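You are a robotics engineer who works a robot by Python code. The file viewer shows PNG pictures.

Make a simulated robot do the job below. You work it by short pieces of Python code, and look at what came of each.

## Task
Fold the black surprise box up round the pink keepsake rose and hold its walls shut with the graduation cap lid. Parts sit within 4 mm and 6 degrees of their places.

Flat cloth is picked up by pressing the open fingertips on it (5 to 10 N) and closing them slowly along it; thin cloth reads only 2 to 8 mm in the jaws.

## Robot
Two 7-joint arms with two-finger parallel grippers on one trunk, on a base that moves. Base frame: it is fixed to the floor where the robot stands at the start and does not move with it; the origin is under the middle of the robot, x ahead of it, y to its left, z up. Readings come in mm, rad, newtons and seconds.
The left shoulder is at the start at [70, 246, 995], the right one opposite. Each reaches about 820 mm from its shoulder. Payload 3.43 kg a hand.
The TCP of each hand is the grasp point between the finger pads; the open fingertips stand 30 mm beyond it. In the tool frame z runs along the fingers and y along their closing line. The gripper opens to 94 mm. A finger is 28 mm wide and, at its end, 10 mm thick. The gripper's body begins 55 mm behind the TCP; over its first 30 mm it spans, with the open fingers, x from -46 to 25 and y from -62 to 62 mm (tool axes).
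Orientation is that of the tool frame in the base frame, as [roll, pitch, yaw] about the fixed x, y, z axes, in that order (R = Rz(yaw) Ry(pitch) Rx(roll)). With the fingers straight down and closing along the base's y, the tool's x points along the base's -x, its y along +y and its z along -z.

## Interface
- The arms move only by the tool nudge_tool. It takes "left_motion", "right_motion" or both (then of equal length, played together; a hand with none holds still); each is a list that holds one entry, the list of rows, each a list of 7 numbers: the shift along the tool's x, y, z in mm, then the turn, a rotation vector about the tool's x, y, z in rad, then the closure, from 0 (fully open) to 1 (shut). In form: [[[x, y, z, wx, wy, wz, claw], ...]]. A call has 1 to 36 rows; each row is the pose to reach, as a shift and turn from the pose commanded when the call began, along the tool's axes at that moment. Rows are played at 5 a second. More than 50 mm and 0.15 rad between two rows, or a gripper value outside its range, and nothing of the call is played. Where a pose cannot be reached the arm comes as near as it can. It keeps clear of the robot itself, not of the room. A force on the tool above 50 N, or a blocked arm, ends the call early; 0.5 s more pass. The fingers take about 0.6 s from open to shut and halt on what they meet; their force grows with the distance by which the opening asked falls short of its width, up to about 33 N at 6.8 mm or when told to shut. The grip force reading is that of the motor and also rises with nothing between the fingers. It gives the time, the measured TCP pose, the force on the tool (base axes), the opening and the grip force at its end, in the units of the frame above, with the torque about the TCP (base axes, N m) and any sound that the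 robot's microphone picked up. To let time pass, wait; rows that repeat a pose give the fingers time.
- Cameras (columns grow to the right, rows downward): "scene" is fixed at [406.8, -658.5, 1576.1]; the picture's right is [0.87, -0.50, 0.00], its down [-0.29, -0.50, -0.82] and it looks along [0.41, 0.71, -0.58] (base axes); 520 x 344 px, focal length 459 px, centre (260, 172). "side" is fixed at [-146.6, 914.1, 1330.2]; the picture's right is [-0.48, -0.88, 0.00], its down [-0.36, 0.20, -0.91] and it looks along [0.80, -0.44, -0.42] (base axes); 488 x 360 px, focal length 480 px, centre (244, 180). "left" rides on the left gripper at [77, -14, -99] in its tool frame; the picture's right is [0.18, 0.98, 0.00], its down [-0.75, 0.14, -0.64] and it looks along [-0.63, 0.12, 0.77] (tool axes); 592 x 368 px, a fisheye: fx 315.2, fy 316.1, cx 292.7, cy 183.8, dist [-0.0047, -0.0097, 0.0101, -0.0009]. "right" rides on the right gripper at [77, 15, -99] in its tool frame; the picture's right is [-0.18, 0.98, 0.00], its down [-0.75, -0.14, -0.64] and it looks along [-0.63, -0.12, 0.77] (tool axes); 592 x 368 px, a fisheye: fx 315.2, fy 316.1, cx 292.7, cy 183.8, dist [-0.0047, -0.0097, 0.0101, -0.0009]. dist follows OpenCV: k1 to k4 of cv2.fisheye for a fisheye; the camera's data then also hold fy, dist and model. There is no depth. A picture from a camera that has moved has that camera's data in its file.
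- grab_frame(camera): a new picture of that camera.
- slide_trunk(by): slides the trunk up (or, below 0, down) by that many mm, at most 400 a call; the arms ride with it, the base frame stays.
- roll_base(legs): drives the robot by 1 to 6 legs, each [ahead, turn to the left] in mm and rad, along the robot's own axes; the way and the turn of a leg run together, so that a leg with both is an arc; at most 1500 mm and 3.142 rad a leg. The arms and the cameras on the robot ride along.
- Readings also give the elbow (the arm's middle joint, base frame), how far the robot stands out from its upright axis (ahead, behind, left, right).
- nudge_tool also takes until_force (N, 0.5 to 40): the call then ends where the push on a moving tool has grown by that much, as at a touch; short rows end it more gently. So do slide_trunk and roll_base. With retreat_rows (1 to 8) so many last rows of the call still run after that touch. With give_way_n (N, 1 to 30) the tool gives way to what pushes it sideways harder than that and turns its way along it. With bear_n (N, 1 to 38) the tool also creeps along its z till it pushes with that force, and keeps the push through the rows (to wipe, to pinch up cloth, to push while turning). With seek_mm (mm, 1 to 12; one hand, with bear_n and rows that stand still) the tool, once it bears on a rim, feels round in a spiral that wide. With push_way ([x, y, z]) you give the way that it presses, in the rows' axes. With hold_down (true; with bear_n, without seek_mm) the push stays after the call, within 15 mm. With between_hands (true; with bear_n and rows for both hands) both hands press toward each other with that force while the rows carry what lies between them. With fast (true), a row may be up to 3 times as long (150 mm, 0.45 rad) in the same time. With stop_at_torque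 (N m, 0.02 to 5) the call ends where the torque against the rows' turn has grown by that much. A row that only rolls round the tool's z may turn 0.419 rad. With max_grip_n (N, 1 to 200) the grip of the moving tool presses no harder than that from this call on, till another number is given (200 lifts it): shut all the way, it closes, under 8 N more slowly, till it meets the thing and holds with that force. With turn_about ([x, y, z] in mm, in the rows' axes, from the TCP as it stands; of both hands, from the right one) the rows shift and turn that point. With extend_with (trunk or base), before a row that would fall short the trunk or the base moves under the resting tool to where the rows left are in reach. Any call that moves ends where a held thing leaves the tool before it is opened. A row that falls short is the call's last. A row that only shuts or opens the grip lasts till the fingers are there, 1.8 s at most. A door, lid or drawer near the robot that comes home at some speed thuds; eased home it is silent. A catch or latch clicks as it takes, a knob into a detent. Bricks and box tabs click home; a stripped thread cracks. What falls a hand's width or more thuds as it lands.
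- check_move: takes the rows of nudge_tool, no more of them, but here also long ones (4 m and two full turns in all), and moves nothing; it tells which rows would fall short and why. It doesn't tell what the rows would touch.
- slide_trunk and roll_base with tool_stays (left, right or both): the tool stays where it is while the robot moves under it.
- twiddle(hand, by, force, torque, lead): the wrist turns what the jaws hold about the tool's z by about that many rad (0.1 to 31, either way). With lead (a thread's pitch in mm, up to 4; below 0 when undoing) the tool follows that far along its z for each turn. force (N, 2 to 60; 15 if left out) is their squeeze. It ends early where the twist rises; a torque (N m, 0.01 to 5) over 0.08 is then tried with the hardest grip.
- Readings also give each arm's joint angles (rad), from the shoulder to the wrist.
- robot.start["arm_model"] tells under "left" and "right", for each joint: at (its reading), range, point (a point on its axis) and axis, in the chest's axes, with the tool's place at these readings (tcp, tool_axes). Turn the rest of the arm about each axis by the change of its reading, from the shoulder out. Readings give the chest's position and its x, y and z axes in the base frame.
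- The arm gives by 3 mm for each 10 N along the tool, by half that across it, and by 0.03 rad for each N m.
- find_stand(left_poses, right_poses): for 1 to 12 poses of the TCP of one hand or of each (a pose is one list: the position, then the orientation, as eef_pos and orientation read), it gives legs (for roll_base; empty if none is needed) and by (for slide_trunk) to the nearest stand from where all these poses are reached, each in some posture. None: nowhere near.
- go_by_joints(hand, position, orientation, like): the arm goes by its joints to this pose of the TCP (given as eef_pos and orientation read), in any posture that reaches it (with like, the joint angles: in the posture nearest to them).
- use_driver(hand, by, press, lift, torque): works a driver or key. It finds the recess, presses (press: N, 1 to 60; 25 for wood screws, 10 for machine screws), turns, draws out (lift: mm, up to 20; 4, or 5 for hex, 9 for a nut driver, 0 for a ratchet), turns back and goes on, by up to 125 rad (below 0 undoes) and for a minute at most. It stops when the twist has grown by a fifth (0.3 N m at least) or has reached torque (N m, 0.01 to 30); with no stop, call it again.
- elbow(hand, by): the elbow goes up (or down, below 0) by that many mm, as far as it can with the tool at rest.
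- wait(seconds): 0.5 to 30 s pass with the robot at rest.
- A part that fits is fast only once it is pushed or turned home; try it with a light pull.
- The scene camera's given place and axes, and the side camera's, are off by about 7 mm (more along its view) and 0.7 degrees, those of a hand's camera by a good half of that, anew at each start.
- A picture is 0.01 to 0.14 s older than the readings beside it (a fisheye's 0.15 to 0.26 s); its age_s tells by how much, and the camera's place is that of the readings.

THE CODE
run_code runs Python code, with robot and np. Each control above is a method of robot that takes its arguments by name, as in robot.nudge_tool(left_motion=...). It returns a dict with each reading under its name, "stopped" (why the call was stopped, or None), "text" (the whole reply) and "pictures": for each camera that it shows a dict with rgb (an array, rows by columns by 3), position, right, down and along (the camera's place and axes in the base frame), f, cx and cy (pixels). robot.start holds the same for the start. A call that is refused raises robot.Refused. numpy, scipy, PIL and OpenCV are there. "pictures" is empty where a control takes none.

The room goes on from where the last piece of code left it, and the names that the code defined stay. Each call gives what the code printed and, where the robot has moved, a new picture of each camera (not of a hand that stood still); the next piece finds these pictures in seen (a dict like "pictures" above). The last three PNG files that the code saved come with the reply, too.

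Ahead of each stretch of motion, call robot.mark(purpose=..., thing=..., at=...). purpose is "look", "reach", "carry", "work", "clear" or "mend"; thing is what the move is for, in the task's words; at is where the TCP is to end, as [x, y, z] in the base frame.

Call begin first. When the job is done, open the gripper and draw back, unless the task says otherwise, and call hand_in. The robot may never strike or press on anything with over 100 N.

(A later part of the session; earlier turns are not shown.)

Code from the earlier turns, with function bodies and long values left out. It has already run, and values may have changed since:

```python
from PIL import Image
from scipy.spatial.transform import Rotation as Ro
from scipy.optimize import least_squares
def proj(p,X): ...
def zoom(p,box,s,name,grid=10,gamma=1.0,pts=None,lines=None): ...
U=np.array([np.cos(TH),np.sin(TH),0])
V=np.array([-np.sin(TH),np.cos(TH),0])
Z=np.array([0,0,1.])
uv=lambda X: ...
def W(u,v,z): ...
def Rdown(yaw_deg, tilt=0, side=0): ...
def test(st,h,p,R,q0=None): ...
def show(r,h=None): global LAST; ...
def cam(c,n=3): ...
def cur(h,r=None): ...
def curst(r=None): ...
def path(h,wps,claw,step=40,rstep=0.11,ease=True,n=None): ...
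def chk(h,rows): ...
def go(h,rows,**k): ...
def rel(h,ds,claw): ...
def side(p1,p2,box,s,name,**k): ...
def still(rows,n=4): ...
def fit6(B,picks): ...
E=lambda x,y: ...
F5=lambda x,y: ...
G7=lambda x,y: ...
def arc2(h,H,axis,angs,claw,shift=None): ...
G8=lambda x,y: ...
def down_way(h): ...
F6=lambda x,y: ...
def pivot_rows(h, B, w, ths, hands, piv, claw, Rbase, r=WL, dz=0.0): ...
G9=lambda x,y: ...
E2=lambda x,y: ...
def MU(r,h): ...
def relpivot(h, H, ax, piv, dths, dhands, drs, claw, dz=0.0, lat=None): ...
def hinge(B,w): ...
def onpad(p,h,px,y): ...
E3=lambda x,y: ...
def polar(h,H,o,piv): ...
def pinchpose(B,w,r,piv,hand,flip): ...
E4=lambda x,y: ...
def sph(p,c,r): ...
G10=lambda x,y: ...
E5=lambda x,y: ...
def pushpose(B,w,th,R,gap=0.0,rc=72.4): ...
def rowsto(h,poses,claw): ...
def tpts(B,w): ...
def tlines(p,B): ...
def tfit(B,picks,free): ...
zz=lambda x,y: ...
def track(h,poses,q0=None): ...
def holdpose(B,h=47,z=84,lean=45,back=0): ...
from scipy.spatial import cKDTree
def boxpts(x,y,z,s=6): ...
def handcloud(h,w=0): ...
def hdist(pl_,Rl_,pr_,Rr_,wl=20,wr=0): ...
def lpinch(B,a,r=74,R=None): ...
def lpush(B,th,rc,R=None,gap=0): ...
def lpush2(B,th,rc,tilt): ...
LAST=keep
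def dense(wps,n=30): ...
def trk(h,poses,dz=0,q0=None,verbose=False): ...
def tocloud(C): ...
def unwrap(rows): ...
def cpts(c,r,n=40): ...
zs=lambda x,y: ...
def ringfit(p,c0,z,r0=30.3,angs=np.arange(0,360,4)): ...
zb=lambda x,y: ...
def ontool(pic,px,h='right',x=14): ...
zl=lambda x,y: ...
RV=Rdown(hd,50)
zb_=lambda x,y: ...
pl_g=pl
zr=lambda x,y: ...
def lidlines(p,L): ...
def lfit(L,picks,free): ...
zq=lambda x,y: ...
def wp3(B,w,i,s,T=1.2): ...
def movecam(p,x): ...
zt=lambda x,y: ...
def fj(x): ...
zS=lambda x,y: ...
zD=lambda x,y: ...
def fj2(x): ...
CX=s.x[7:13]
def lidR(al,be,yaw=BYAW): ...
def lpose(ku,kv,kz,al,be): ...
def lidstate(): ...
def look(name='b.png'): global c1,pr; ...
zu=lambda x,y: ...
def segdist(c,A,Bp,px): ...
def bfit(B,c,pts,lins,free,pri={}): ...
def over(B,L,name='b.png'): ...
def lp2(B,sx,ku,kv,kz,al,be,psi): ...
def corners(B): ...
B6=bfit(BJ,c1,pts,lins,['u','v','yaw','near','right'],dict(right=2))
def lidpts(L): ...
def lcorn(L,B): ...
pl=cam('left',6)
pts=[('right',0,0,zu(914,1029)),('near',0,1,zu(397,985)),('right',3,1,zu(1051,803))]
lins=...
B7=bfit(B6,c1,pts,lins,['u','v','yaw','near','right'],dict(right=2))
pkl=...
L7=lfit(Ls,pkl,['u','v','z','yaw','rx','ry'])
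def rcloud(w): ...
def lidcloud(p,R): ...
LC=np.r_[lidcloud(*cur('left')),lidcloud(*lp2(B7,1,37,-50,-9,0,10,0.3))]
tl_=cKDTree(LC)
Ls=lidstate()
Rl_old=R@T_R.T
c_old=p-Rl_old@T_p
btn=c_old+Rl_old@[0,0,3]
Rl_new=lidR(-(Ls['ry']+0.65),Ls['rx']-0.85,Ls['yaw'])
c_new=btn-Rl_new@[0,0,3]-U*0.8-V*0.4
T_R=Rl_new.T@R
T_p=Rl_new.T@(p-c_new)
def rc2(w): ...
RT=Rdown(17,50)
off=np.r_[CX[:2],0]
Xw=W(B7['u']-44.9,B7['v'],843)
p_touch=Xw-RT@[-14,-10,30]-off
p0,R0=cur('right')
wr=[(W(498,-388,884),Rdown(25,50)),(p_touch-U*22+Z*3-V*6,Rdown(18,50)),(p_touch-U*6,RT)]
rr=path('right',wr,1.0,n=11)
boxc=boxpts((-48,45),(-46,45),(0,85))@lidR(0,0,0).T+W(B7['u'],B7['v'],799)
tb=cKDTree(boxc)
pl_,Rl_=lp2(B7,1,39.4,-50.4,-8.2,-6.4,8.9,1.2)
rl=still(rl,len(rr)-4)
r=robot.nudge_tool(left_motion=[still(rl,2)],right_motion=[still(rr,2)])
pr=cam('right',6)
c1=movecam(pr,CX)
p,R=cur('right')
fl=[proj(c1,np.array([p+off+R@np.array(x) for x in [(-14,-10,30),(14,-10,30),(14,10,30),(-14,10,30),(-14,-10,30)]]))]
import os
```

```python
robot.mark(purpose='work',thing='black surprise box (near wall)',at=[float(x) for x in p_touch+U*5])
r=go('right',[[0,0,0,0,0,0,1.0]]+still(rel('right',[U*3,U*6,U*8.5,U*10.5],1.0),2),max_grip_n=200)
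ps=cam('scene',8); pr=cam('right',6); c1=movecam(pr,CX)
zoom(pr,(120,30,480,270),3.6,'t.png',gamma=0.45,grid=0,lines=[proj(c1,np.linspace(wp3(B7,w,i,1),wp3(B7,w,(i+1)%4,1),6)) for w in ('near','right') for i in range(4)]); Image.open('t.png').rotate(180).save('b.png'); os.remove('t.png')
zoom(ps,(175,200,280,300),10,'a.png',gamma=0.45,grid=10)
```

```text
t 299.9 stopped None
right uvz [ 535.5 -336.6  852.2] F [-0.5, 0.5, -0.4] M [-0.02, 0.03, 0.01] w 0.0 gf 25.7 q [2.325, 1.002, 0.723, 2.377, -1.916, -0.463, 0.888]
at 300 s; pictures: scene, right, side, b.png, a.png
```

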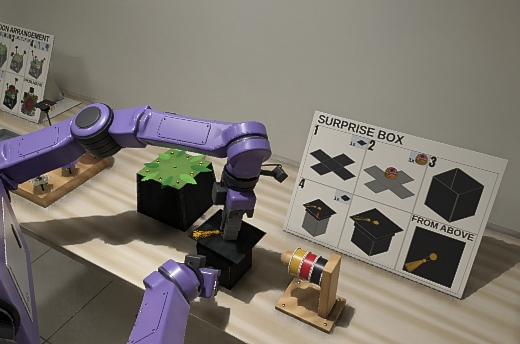

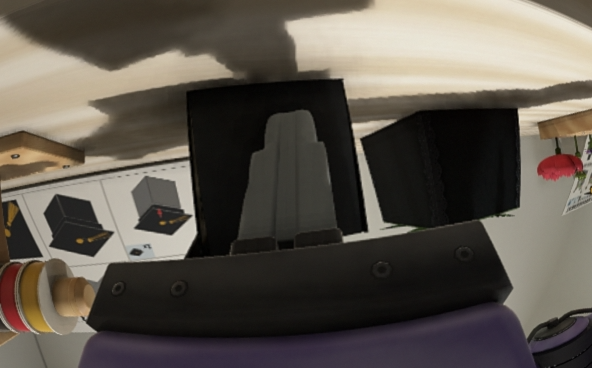

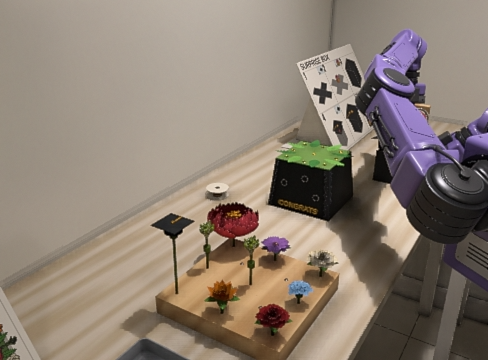

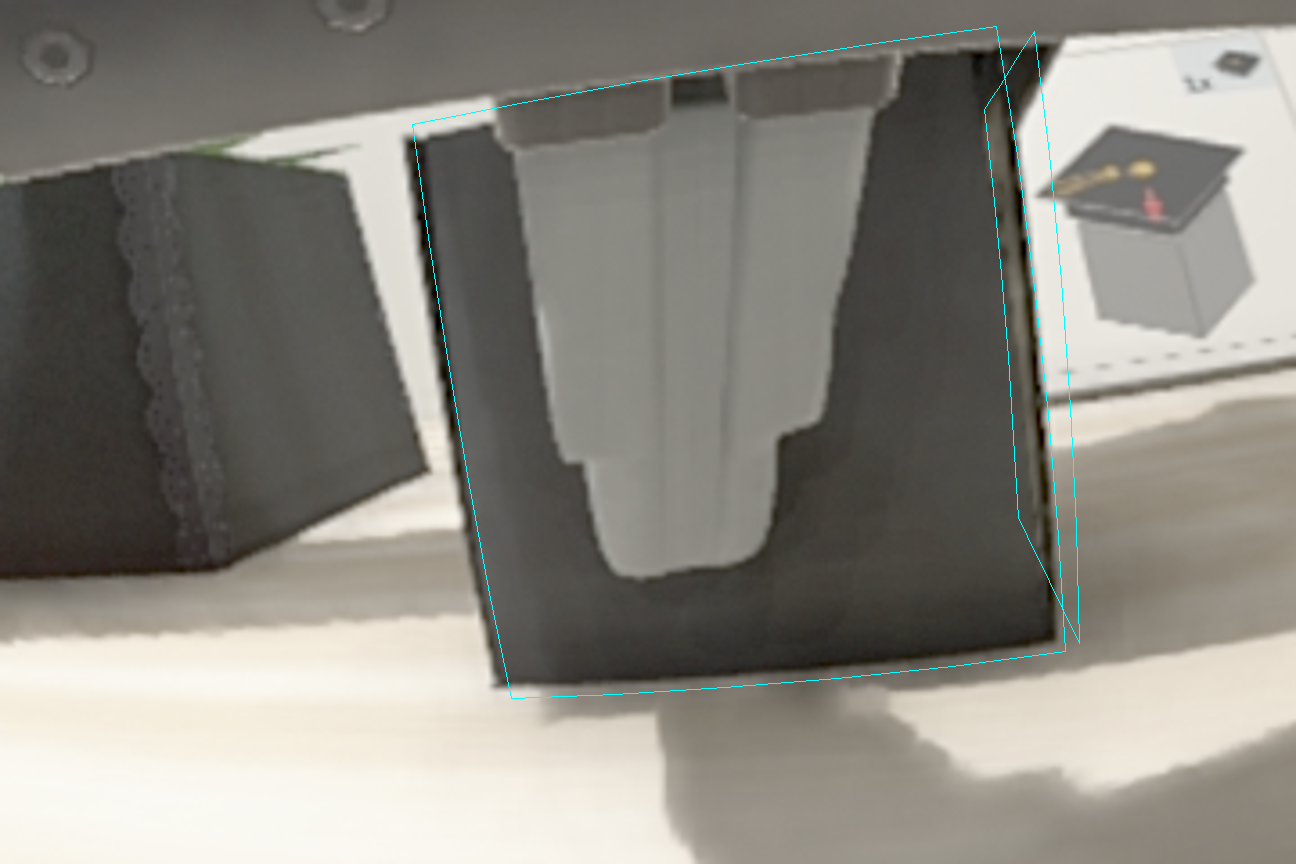

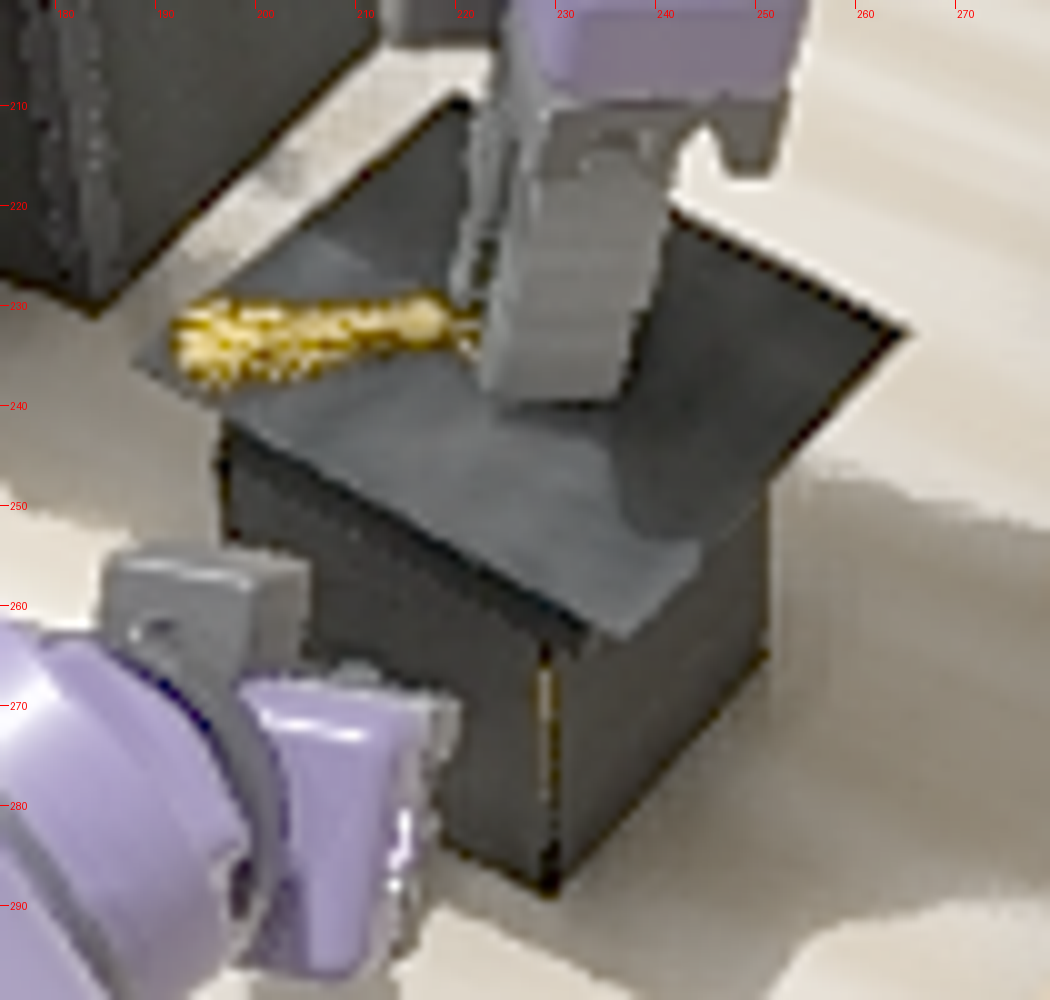

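```python
S=[(1,39.2,-50.2,-8.6,-5,9.3,0.8),(1,39.2,-50,-9,-3,9.6,0.3),(1,39.4,-49.8,-9.5,-1.2,10,-0.1),(1,39.8,-49.6,-10,0,10,-0.4)]
P=[lp2(B7,*s) for s in S]
robot.mark(purpose='work',thing='graduation cap lid',at=[float(x) for x in P[-1][0]])
r=go('left',still(rowsto('left',P,0.92),2),until_force=2.2); corners(B7)
ps=cam('scene',8); zoom(ps,(175,200,280,300),10,'a.png',gamma=0.45,grid=10)
```

```text
t 301.3 stopped None
left uvz [ 603.6 -356.1  938.2] F [-0.7, 0.2, -0.2] M [-0.03, 0.0, -0.02] w 15.7 gf 20.8 q [1.963, -0.19, 1.342, 0.838, 1.223, 2.269, -0.042]
nr [-46.5 -49.  -10.2]  fr [ 40.1 -48.7 -10. ]  fl [39.8 36.6  5.1]  nl [-46.8  36.3   4.9]
at 301 s; pictures: scene, left, side, a.png
```

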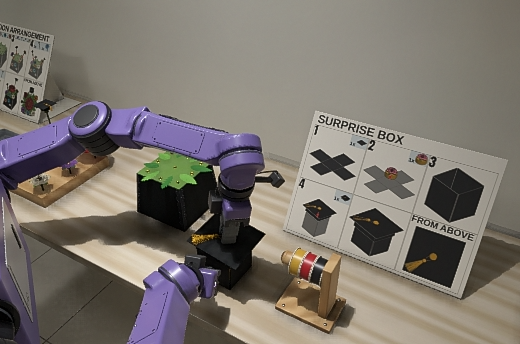

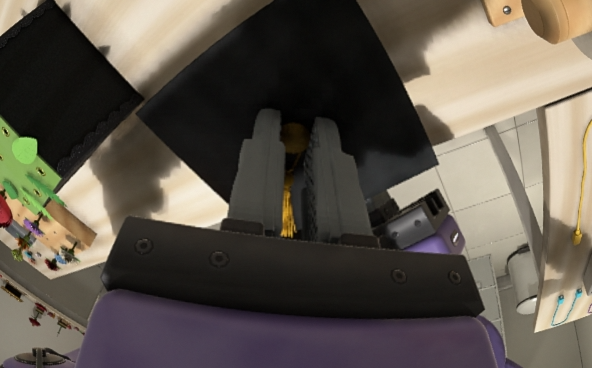

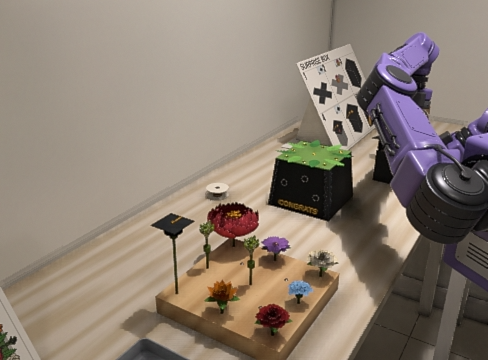

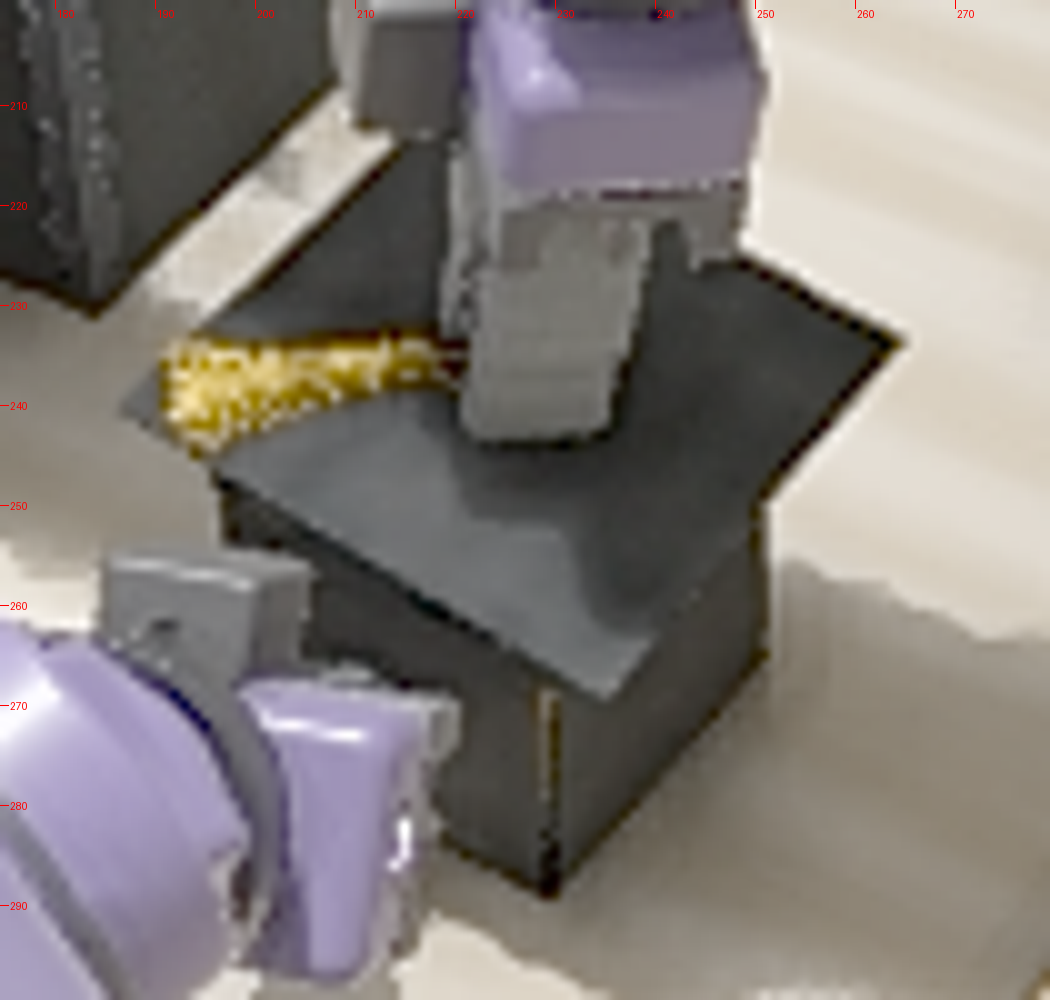

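```python
pl_,Rl_=lp2(B7,1,43.3,-49,-10,0,10,-0.4)
tl_=cKDTree(np.r_[lidcloud(*cur('left')),lidcloud(pl_,Rl_)])
p0,R0=cur('right'); pv2=W(497,-402,896)
rr=path('right',[(p0-U*26+Z*3-V*7,Rdown(18,50)),(W(495,-386,880),Rdown(25,50)),(pv2,RV)],1.0,n=12)
for x,c in zip(rr,[1,1,1,1,1,0.7,0.3,0,0,0,0,0]): x[6]=float(c)
ok=True
for i,x in enumerate(rr):
    pp=p0+R0@np.array(x[:3])+off; RR_=R0@Ro.from_rotvec(x[3:6]).as_matrix()
    d=[(float(tl_.query(rc2(w)@RR_.T+pp)[0].min().round()),float(tb.query(rc2(w)@RR_.T+pp)[0].min().round())) for w in (94,47,0)]
    print(i,np.round(uv(pp)),d)
    if i>=4 and np.min(d)<8: ok=False
rl=[[0,0,0,0,0,0,0.92]]*2+path('left',[(pl_,Rl_)],0.92,n=4); rl=still(rl,len(rr)-len(rl))
c=robot.check_move(left_motion=[rl],right_motion=[rr]); print(c['text'][:300],ok)
if ok and 'every row' in c['text']:
    robot.mark(purpose='clear',thing='black surprise box (near wall)',at=[float(x) for x in pv2])
    r=robot.nudge_tool(left_motion=[still(rl,2)],right_motion=[still(rr,2)]); show(r); corners(B7)
    BJ=B7; look()
```

```text
0 [ 529. -341.  852.] [(12.0, 1.0), (17.0, 2.0), (24.0, 2.0)]
1 [ 521. -342.  853.] [(16.0, 2.0), (23.0, 3.0), (31.0, 7.0)]
2 [ 513. -344.  854.] [(21.0, 3.0), (28.0, 7.0), (35.0, 14.0)]
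3 [ 508. -349.  856.] [(23.0, 8.0), (29.0, 12.0), (37.0, 19.0)]
4 [ 504. -357.  859.] [(24.0, 11.0), (28.0, 15.0), (36.0, 23.0)]
5 [ 501. -366.  864.] [(23.0, 18.0), (25.0, 18.0), (34.0, 26.0)]
6 [ 498. -376.  870.] [(25.0, 26.0), (24.0, 22.0), (33.0, 29.0)]
7 [ 496. -385.  876.] [(24.0, 33.0), (25.0, 27.0), (32.0, 32.0)]
8 [ 495. -392.  882.] [(23.0, 38.0), (21.0, 30.0), (30.0, 33.0)]
9 [ 495. -398.  887.] [(22.0, 42.0), (18.0, 32.0), (26.0, 33.0)]
10 [ 496. -402.  892.] [(23.0, 46.0), (15.0, 34.0), (21.0, 33.0)]
11 [ 497. -406.  896.] [(24.0, 48.0), (12.0, 35.0), (18.0, 34.0)]
every row is in reach True
t 304.2 stopped None
left uvz [ 606.2 -357.9  938.5] F [0.6, -0.2, -1.7] M [0.02, 0.0, 0.03] w 15.7 gf 21.0 q [1.969, -0.199, 1.333, 0.813, 1.225, 2.278, -0.073]
right uvz [ 495.  -400.6  893.6] F [-0.5, 0.4, 0.3] M [0.02, -0.03, 0.01] w 94.0 gf 0.2 q [2.567, 1.325, 0.597, 2.286, -0.925, -0.698, -0.225]
nr [-44.3 -50.4  -9.9]  fr [ 42.3 -50.8  -9.8]  fl [42.7 34.5  5.4]  nl [-43.9  34.9   5.3]  
{'u': 607.8, 'v': -352.9, 'z': 908.2, 'yaw': -0.7, 'rx': 10.1, 'ry': -0.0, 'a': 44.7, 'd': 26.8, 't': 2.0}
at 304 s; pictures: scene, right, left, side, a.png, b.png
```

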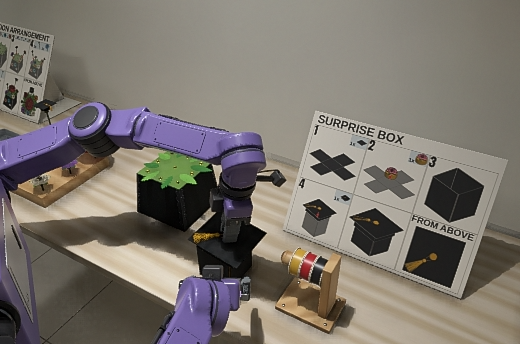

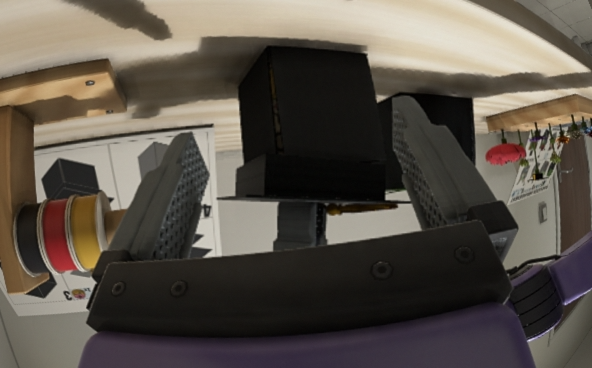

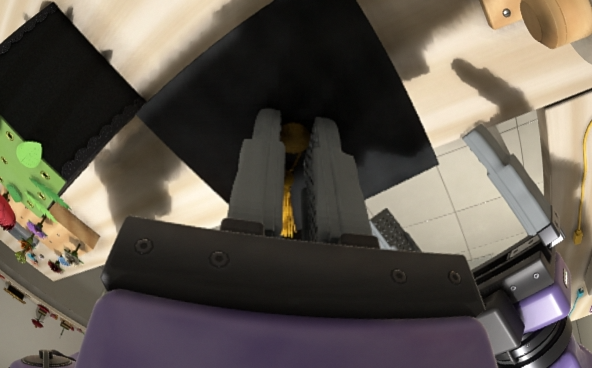

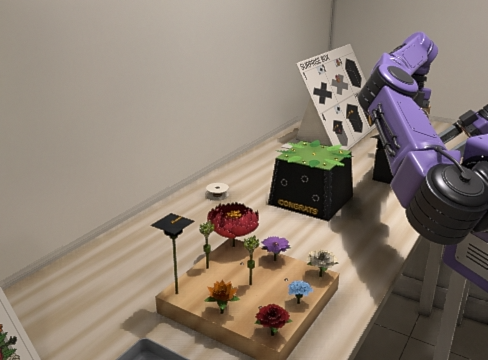

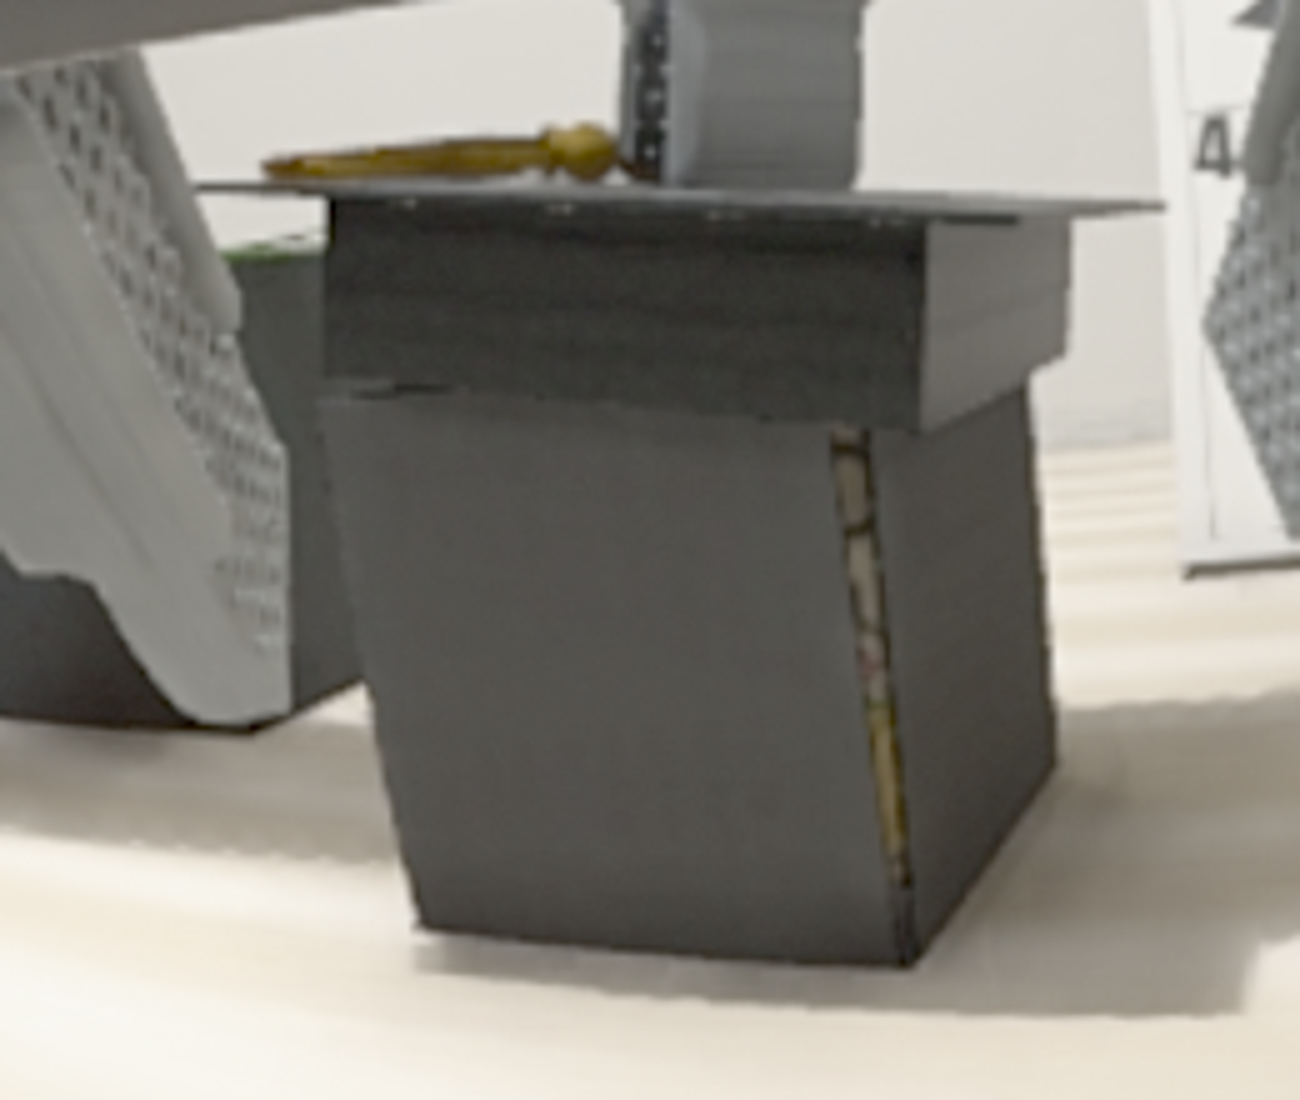

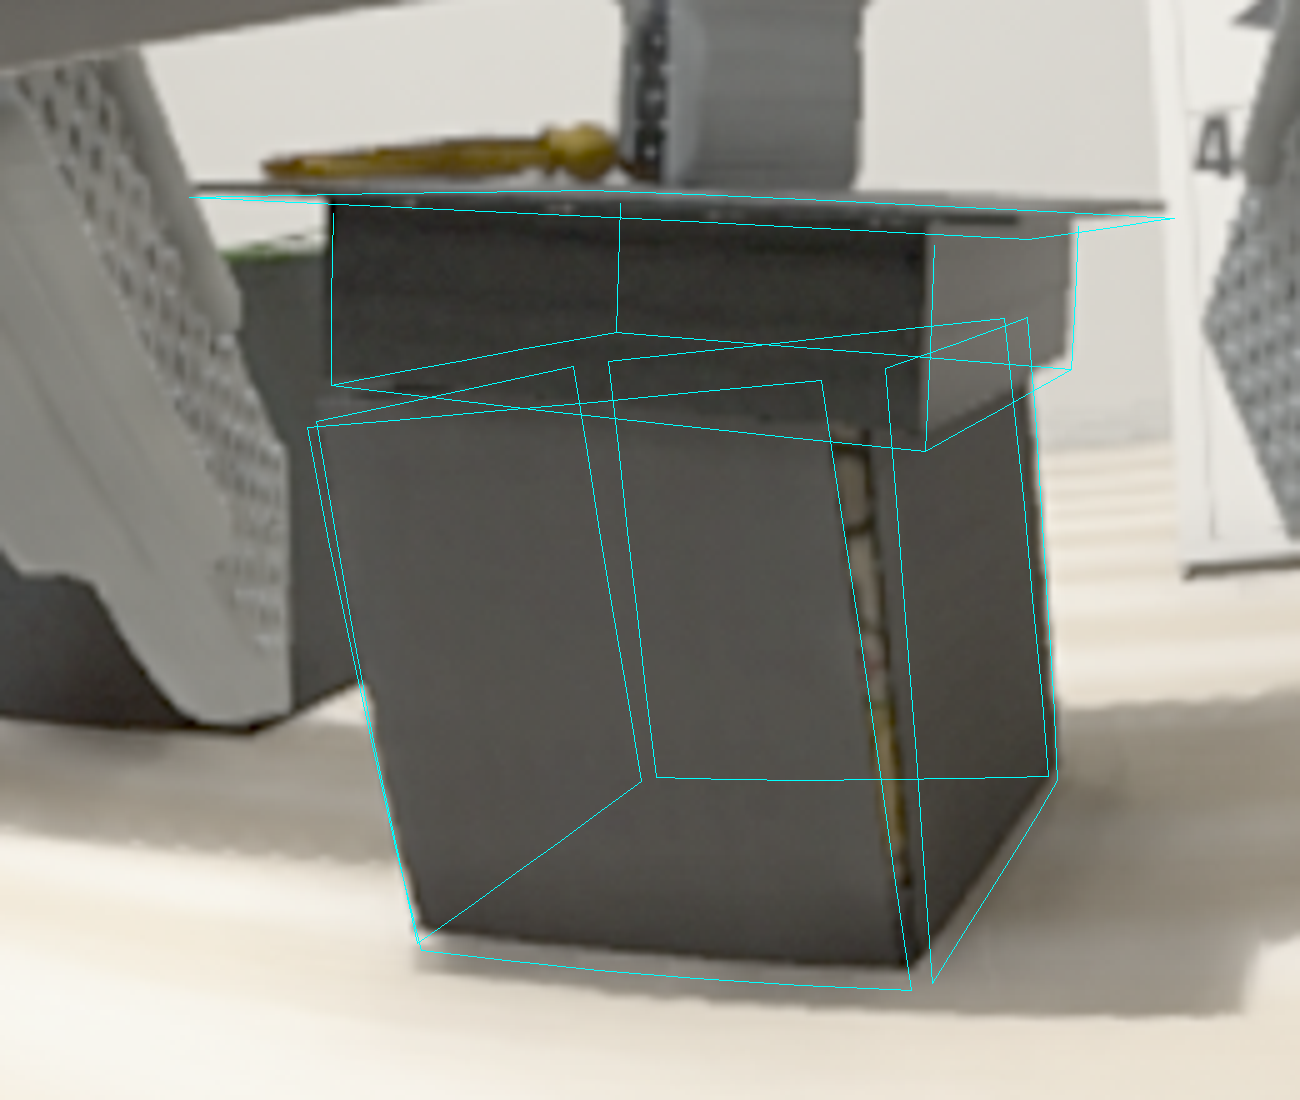

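```python
def jfit(B,L,pts,lins,pkl,bfree,bpri,lpri=dict(yaw=0.5,rx=0.5,ry=0.5,z=1.5,u=2.5,v=2.5)):
    lfree=list(lpri); nb=len(bfree); nl=len(lfree)
    def f(x):
        b=dict(B); b.update(zip(bfree,x[:nb])); l=dict(L); l.update(zip(lfree,x[nb:nb+nl])); c=movecam(c1,x[nb+nl:]); P=lidpts(l)
        r=[(proj(c,wp3(b,w,i,s))[0]-px)/0.5 for w,i,s,px in pts]+[[segdist(c,wp3(b,w,i,s),wp3(b,w,j,s),px)/0.5] for w,i,j,s,px in lins]+[(proj(c,P[k])[0]-px)/0.5 for k,px in pkl]
        r+=[[(b[k]-B[k])/sd] for k,sd in bpri.items()]+[[(l[k]-L[k])/sd] for k,sd in lpri.items()]+[x[nb+nl:nb+nl+3]/2.5,x[nb+nl+3:]/0.4]
        return np.concatenate(r)
    s=least_squares(f,[B[k] for k in bfree]+[L[k] for k in lfree]+[0]*6,loss='soft_l1'); x=s.x
    b=dict(B); b.update(zip(bfree,[round(float(v),2) for v in x[:nb]])); l=dict(L); l.update(zip(lfree,[round(float(v),2) for v in x[nb:nb+nl]]))
    print({k:round(b[k],2) for k in ['u','v','yaw','near','far','left','right']}); print({k:l[k] for k in lfree},'cam',x[nb+nl:].round(1),'max res',np.abs(s.fun).max().round(1))
    return b,l,movecam(c1,x[nb+nl:])
pts=[('right',0,0,zu(914,966)),('near',0,1,zu(418,926)),('right',3,1,zu(1057,763)),('near',1,1,zu(319,402))]
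lins=[('near',2,3,-1,zu(833,437)),('near',2,3,-1,zu(884,860)),('right',0,1,-1,zu(870,437)),('right',2,3,1,zu(1029,385)),('near',1,2,1,zu(400,396))]
pkl=[('sb_nr',zu(920,433)),('sb_nl',zu(326,378)),('sb_fr',zu(1066,357)),('st_nr',zu(926,228)),('st_nl',zu(330,200)),('top_fr',zu(1166,204)),('top_nr',zu(1020,215))]
B8,L8,c8=jfit(B7,lidstate(),pts,lins,pkl,['u','v','yaw','near','right'],dict(right=1.5,u=3,v=3))
lcorn(L8,B8); corners(B8)
c1=c8; over(B8,L8)
```

```text
{'u': 609.53, 'v': -340.25, 'yaw': -1.68, 'near': 89.11, 'far': 86.62, 'left': 88.85, 'right': 87.63}
{'yaw': -0.56, 'rx': 9.52, 'ry': 0.19, 'z': 907.38, 'u': 607.8, 'v': -352.57} cam [-0.3 -0.6 -1.8 -0.2  0.1 -0.1] max res 1.7
nr [-44.  -51.5 -10.1]  fr [ 42.6 -49.8 -10.4]  fl [40.9 35.6  3.9]  nl [-45.6  33.9   4.2]  
nr [-44.  -51.4  -9.9]  fr [ 42.6 -49.9  -9.8]  fl [41.1 35.3  5.4]  nl [-45.5  33.8   5.3]
at 304 s; pictures: b.png
```

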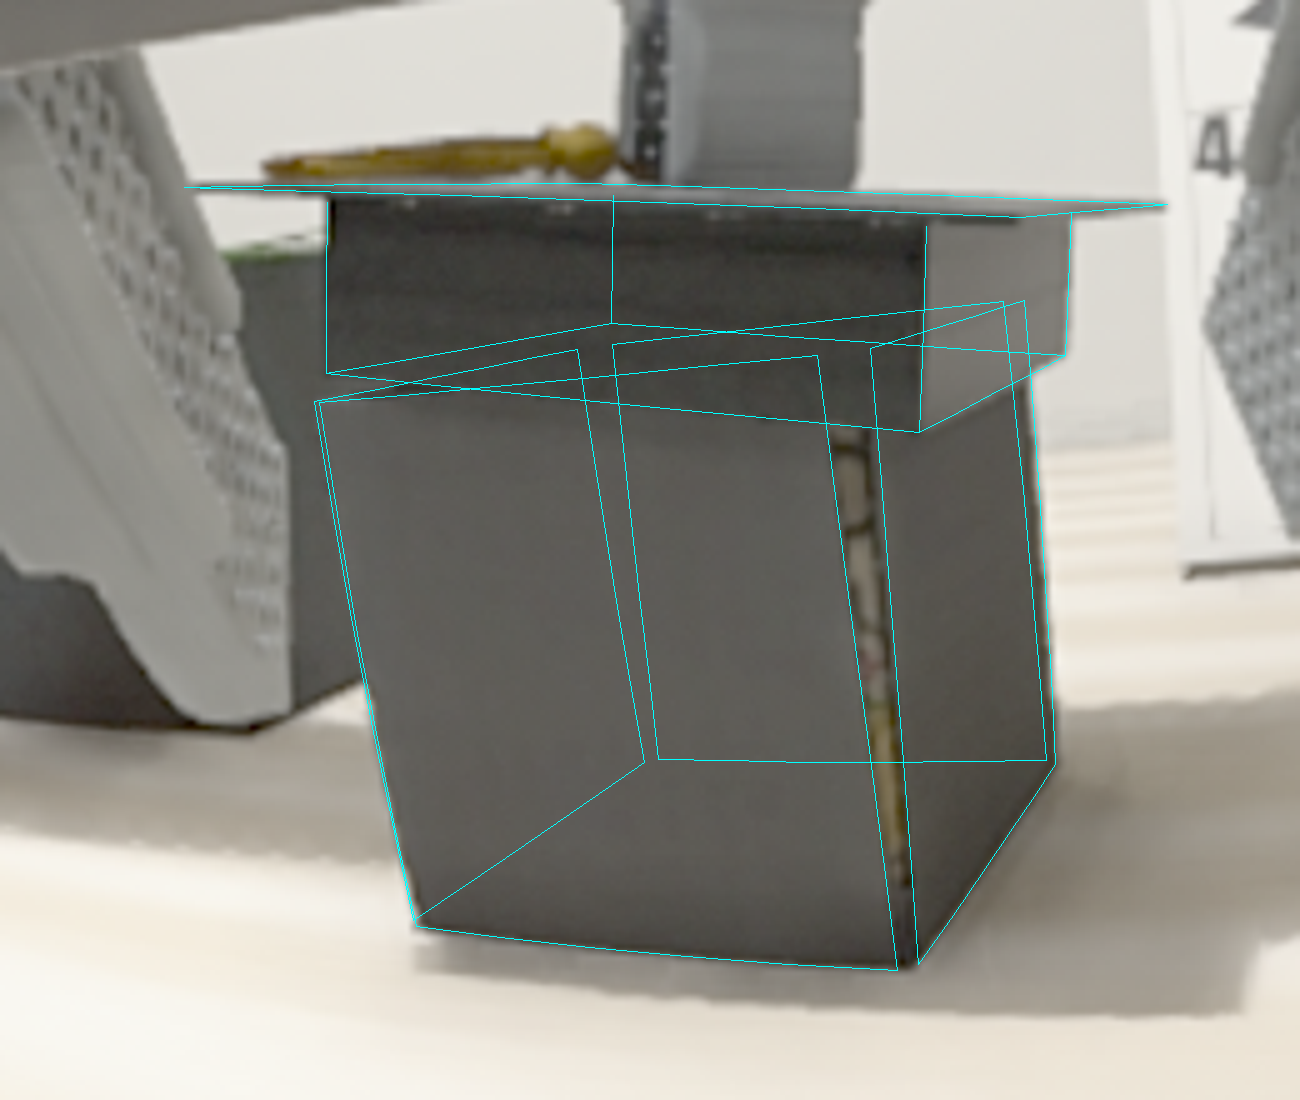

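```python
S=[(1,43.0,-47,-8.5,0,10,-0.8),(1,43.2,-44,-8,0,10,-1.0),(1,43.3,-41,-8.5,0,9.5,-1.1),(1,43.3,-38,-9,0,9,-1.1),(1,43.3,-36,-9.5,0,8.7,-1.1)]
P=[lp2(B8,*s) for s in S]
robot.mark(purpose='work',thing='graduation cap lid',at=[float(x) for x in P[-1][0]])
r=go('left',still(rowsto('left',P,0.92),2),until_force=2.5); corners(B8)
BJ=B8; look()
```

```text
t 305.9 stopped None
left uvz [ 607.6 -341.3  937.8] F [-0.5, -0.1, -0.3] M [-0.05, 0.0, 0.02] w 15.7 gf 20.6 q [1.969, -0.091, 1.379, 0.979, 1.225, 2.227, 0.019]
nr [-43.3 -36.1  -9.7]  fr [ 43.3 -35.   -9.8]  fl [42.2 50.6  3.4]  nl [-44.4  49.5   3.5]  
{'u': 609.2, 'v': -337.0, 'z': 907.4, 'yaw': -1.0, 'rx': 8.7, 'ry': 0.1, 'a': 44.7, 'd': 26.8, 't': 2.0}
at 306 s; pictures: scene, left, side, a.png, b.png
```

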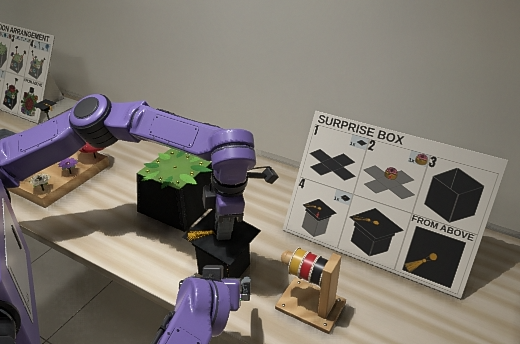

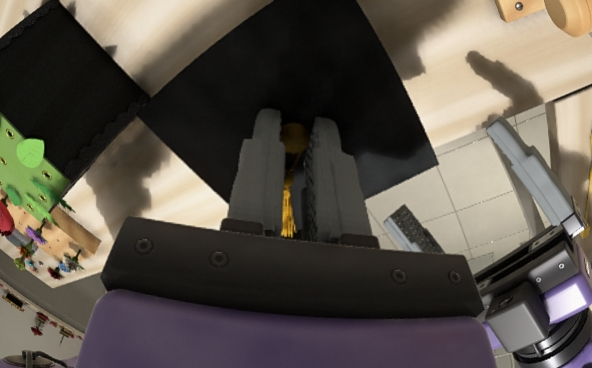

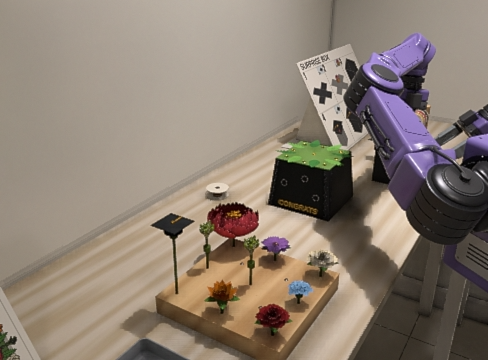

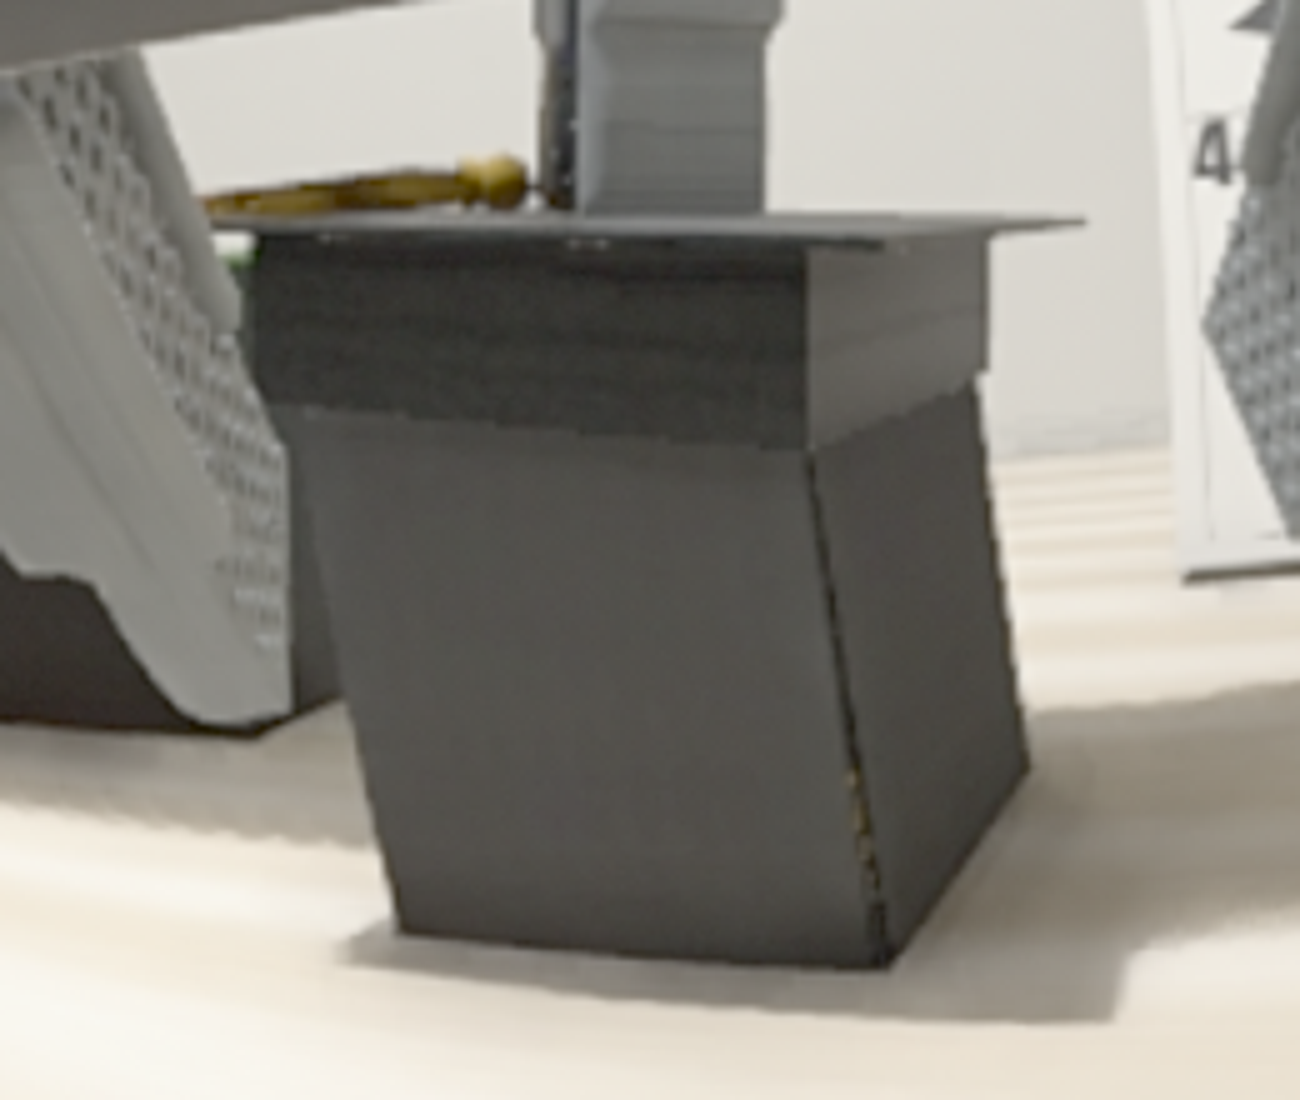

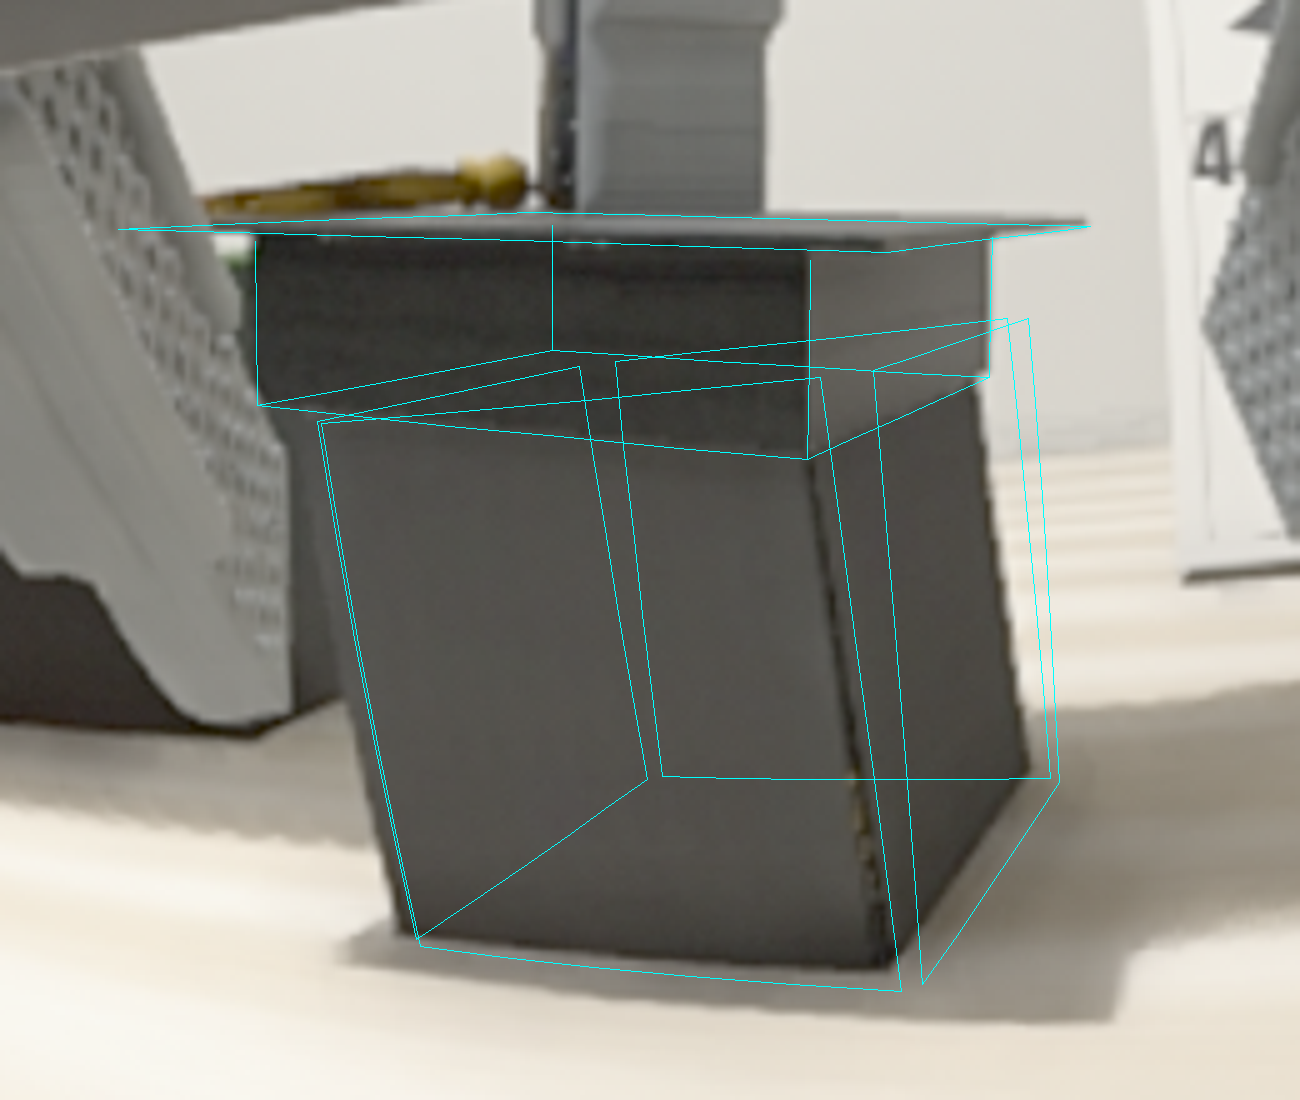

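```python
pts=[('right',0,0,zu(887,968)),('near',0,1,zu(399,931)),('right',3,1,zu(1030,769))]
lins=[('near',2,3,1,zu(809,470)),('near',2,3,1,zu(864,860)),('right',2,3,1,zu(977,392)),('near',0,1,1,zu(305,480)),('near',0,1,1,zu(345,700))]
pkl=[('sb_nr',zu(806,451)),('sb_fr',zu(986,370)),('st_nr',zu(808,250)),('st_nl',zu(255,236)),('top_fr',zu(1087,220)),('top_nr',zu(882,240))]
B10,L10,c10=jfit(dict(B8,right=91),lidstate(),pts,lins,pkl,['u','v','yaw','near','right'],dict(near=1.0,u=3,v=6))
lcorn(L10,B10); corners(B10)
c1=c10; over(B10,L10)
```

```text
{'u': 609.52, 'v': -336.45, 'yaw': -0.39, 'near': 88.4, 'far': 86.62, 'left': 88.85, 'right': 91.82}
{'yaw': -0.95, 'rx': 8.38, 'ry': 0.16, 'z': 906.41, 'u': 609.58, 'v': -337.05} cam [-0.1 -0.6 -1.3 -0.2  0.  -0. ] max res 2.7
nr [-43.7 -39.1 -10.3]  fr [ 42.9 -39.9 -10.6]  fl [43.8 45.7  2. ]  nl [-42.8  46.6   2.3]  
nr [-44.1 -38.9  -9.7]  fr [ 42.5 -39.7  -9.8]  fl [43.4 45.8  3.4]  nl [-43.2  46.7   3.5]
at 306 s; pictures: b.png
```

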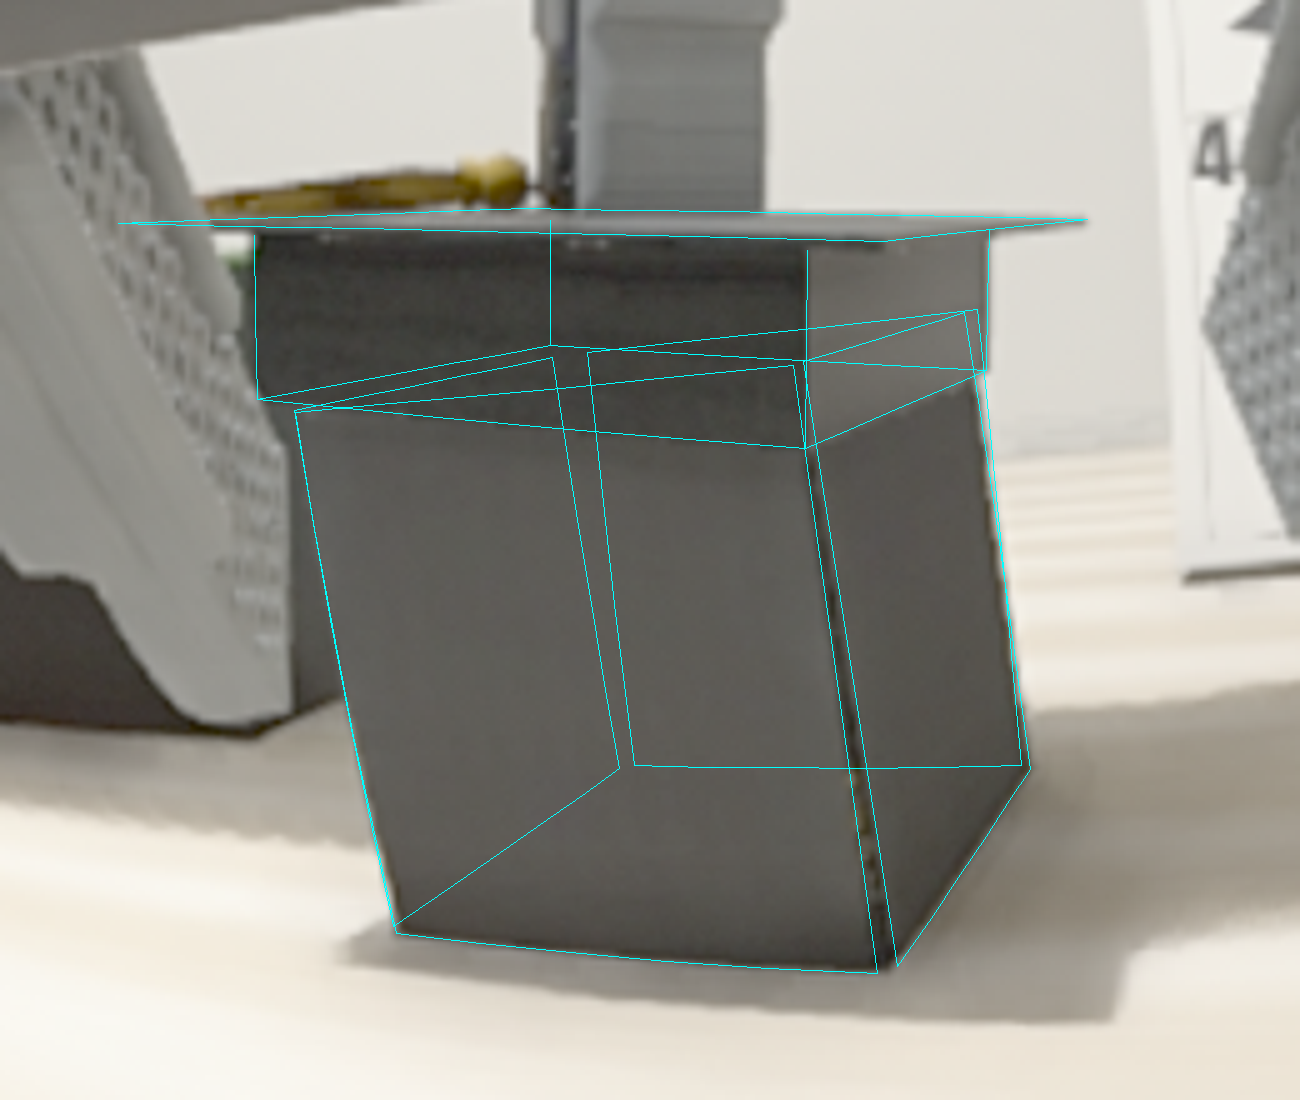

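```python
S=[(1,42.8,-39.2,-9.8,0,7.6,-0.9),(1,42.9,-38.8,-10,0,6.2,-0.8),(1,43,-38.6,-10.3,0,4.5,-0.7),(1,43.1,-38.8,-10.8,0,2.4,-0.6),(1,43.2,-39.3,-11.5,0,0.3,-0.5)]
P=[lp2(B10,*s) for s in S]
robot.mark(purpose='work',thing='graduation cap lid',at=[float(x) for x in P[-1][0]])
r=go('left',still(rowsto('left',P,0.92),2),until_force=2.0); corners(B10)
BJ=B10; look()
```

```text
t 307.5 stopped None
left uvz [ 607.8 -332.7  931.8] F [-0.5, 0.4, -0.9] M [0.01, 0.0, -0.02] w 15.8 gf 21.1 q [1.904, 0.084, 1.503, 1.236, 1.201, 2.042, 0.248]
nr [-43.4 -39.8  -9.9]  fr [ 43.2 -40.1  -9.7]  fl [43.4 46.5 -9.6]  nl [-43.2  46.8  -9.9]  
{'u': 609.4, 'v': -333.1, 'z': 901.1, 'yaw': -0.6, 'rx': 0.0, 'ry': -0.2, 'a': 44.7, 'd': 26.8, 't': 2.0}
at 308 s; pictures: scene, left, side, a.png, b.png
```

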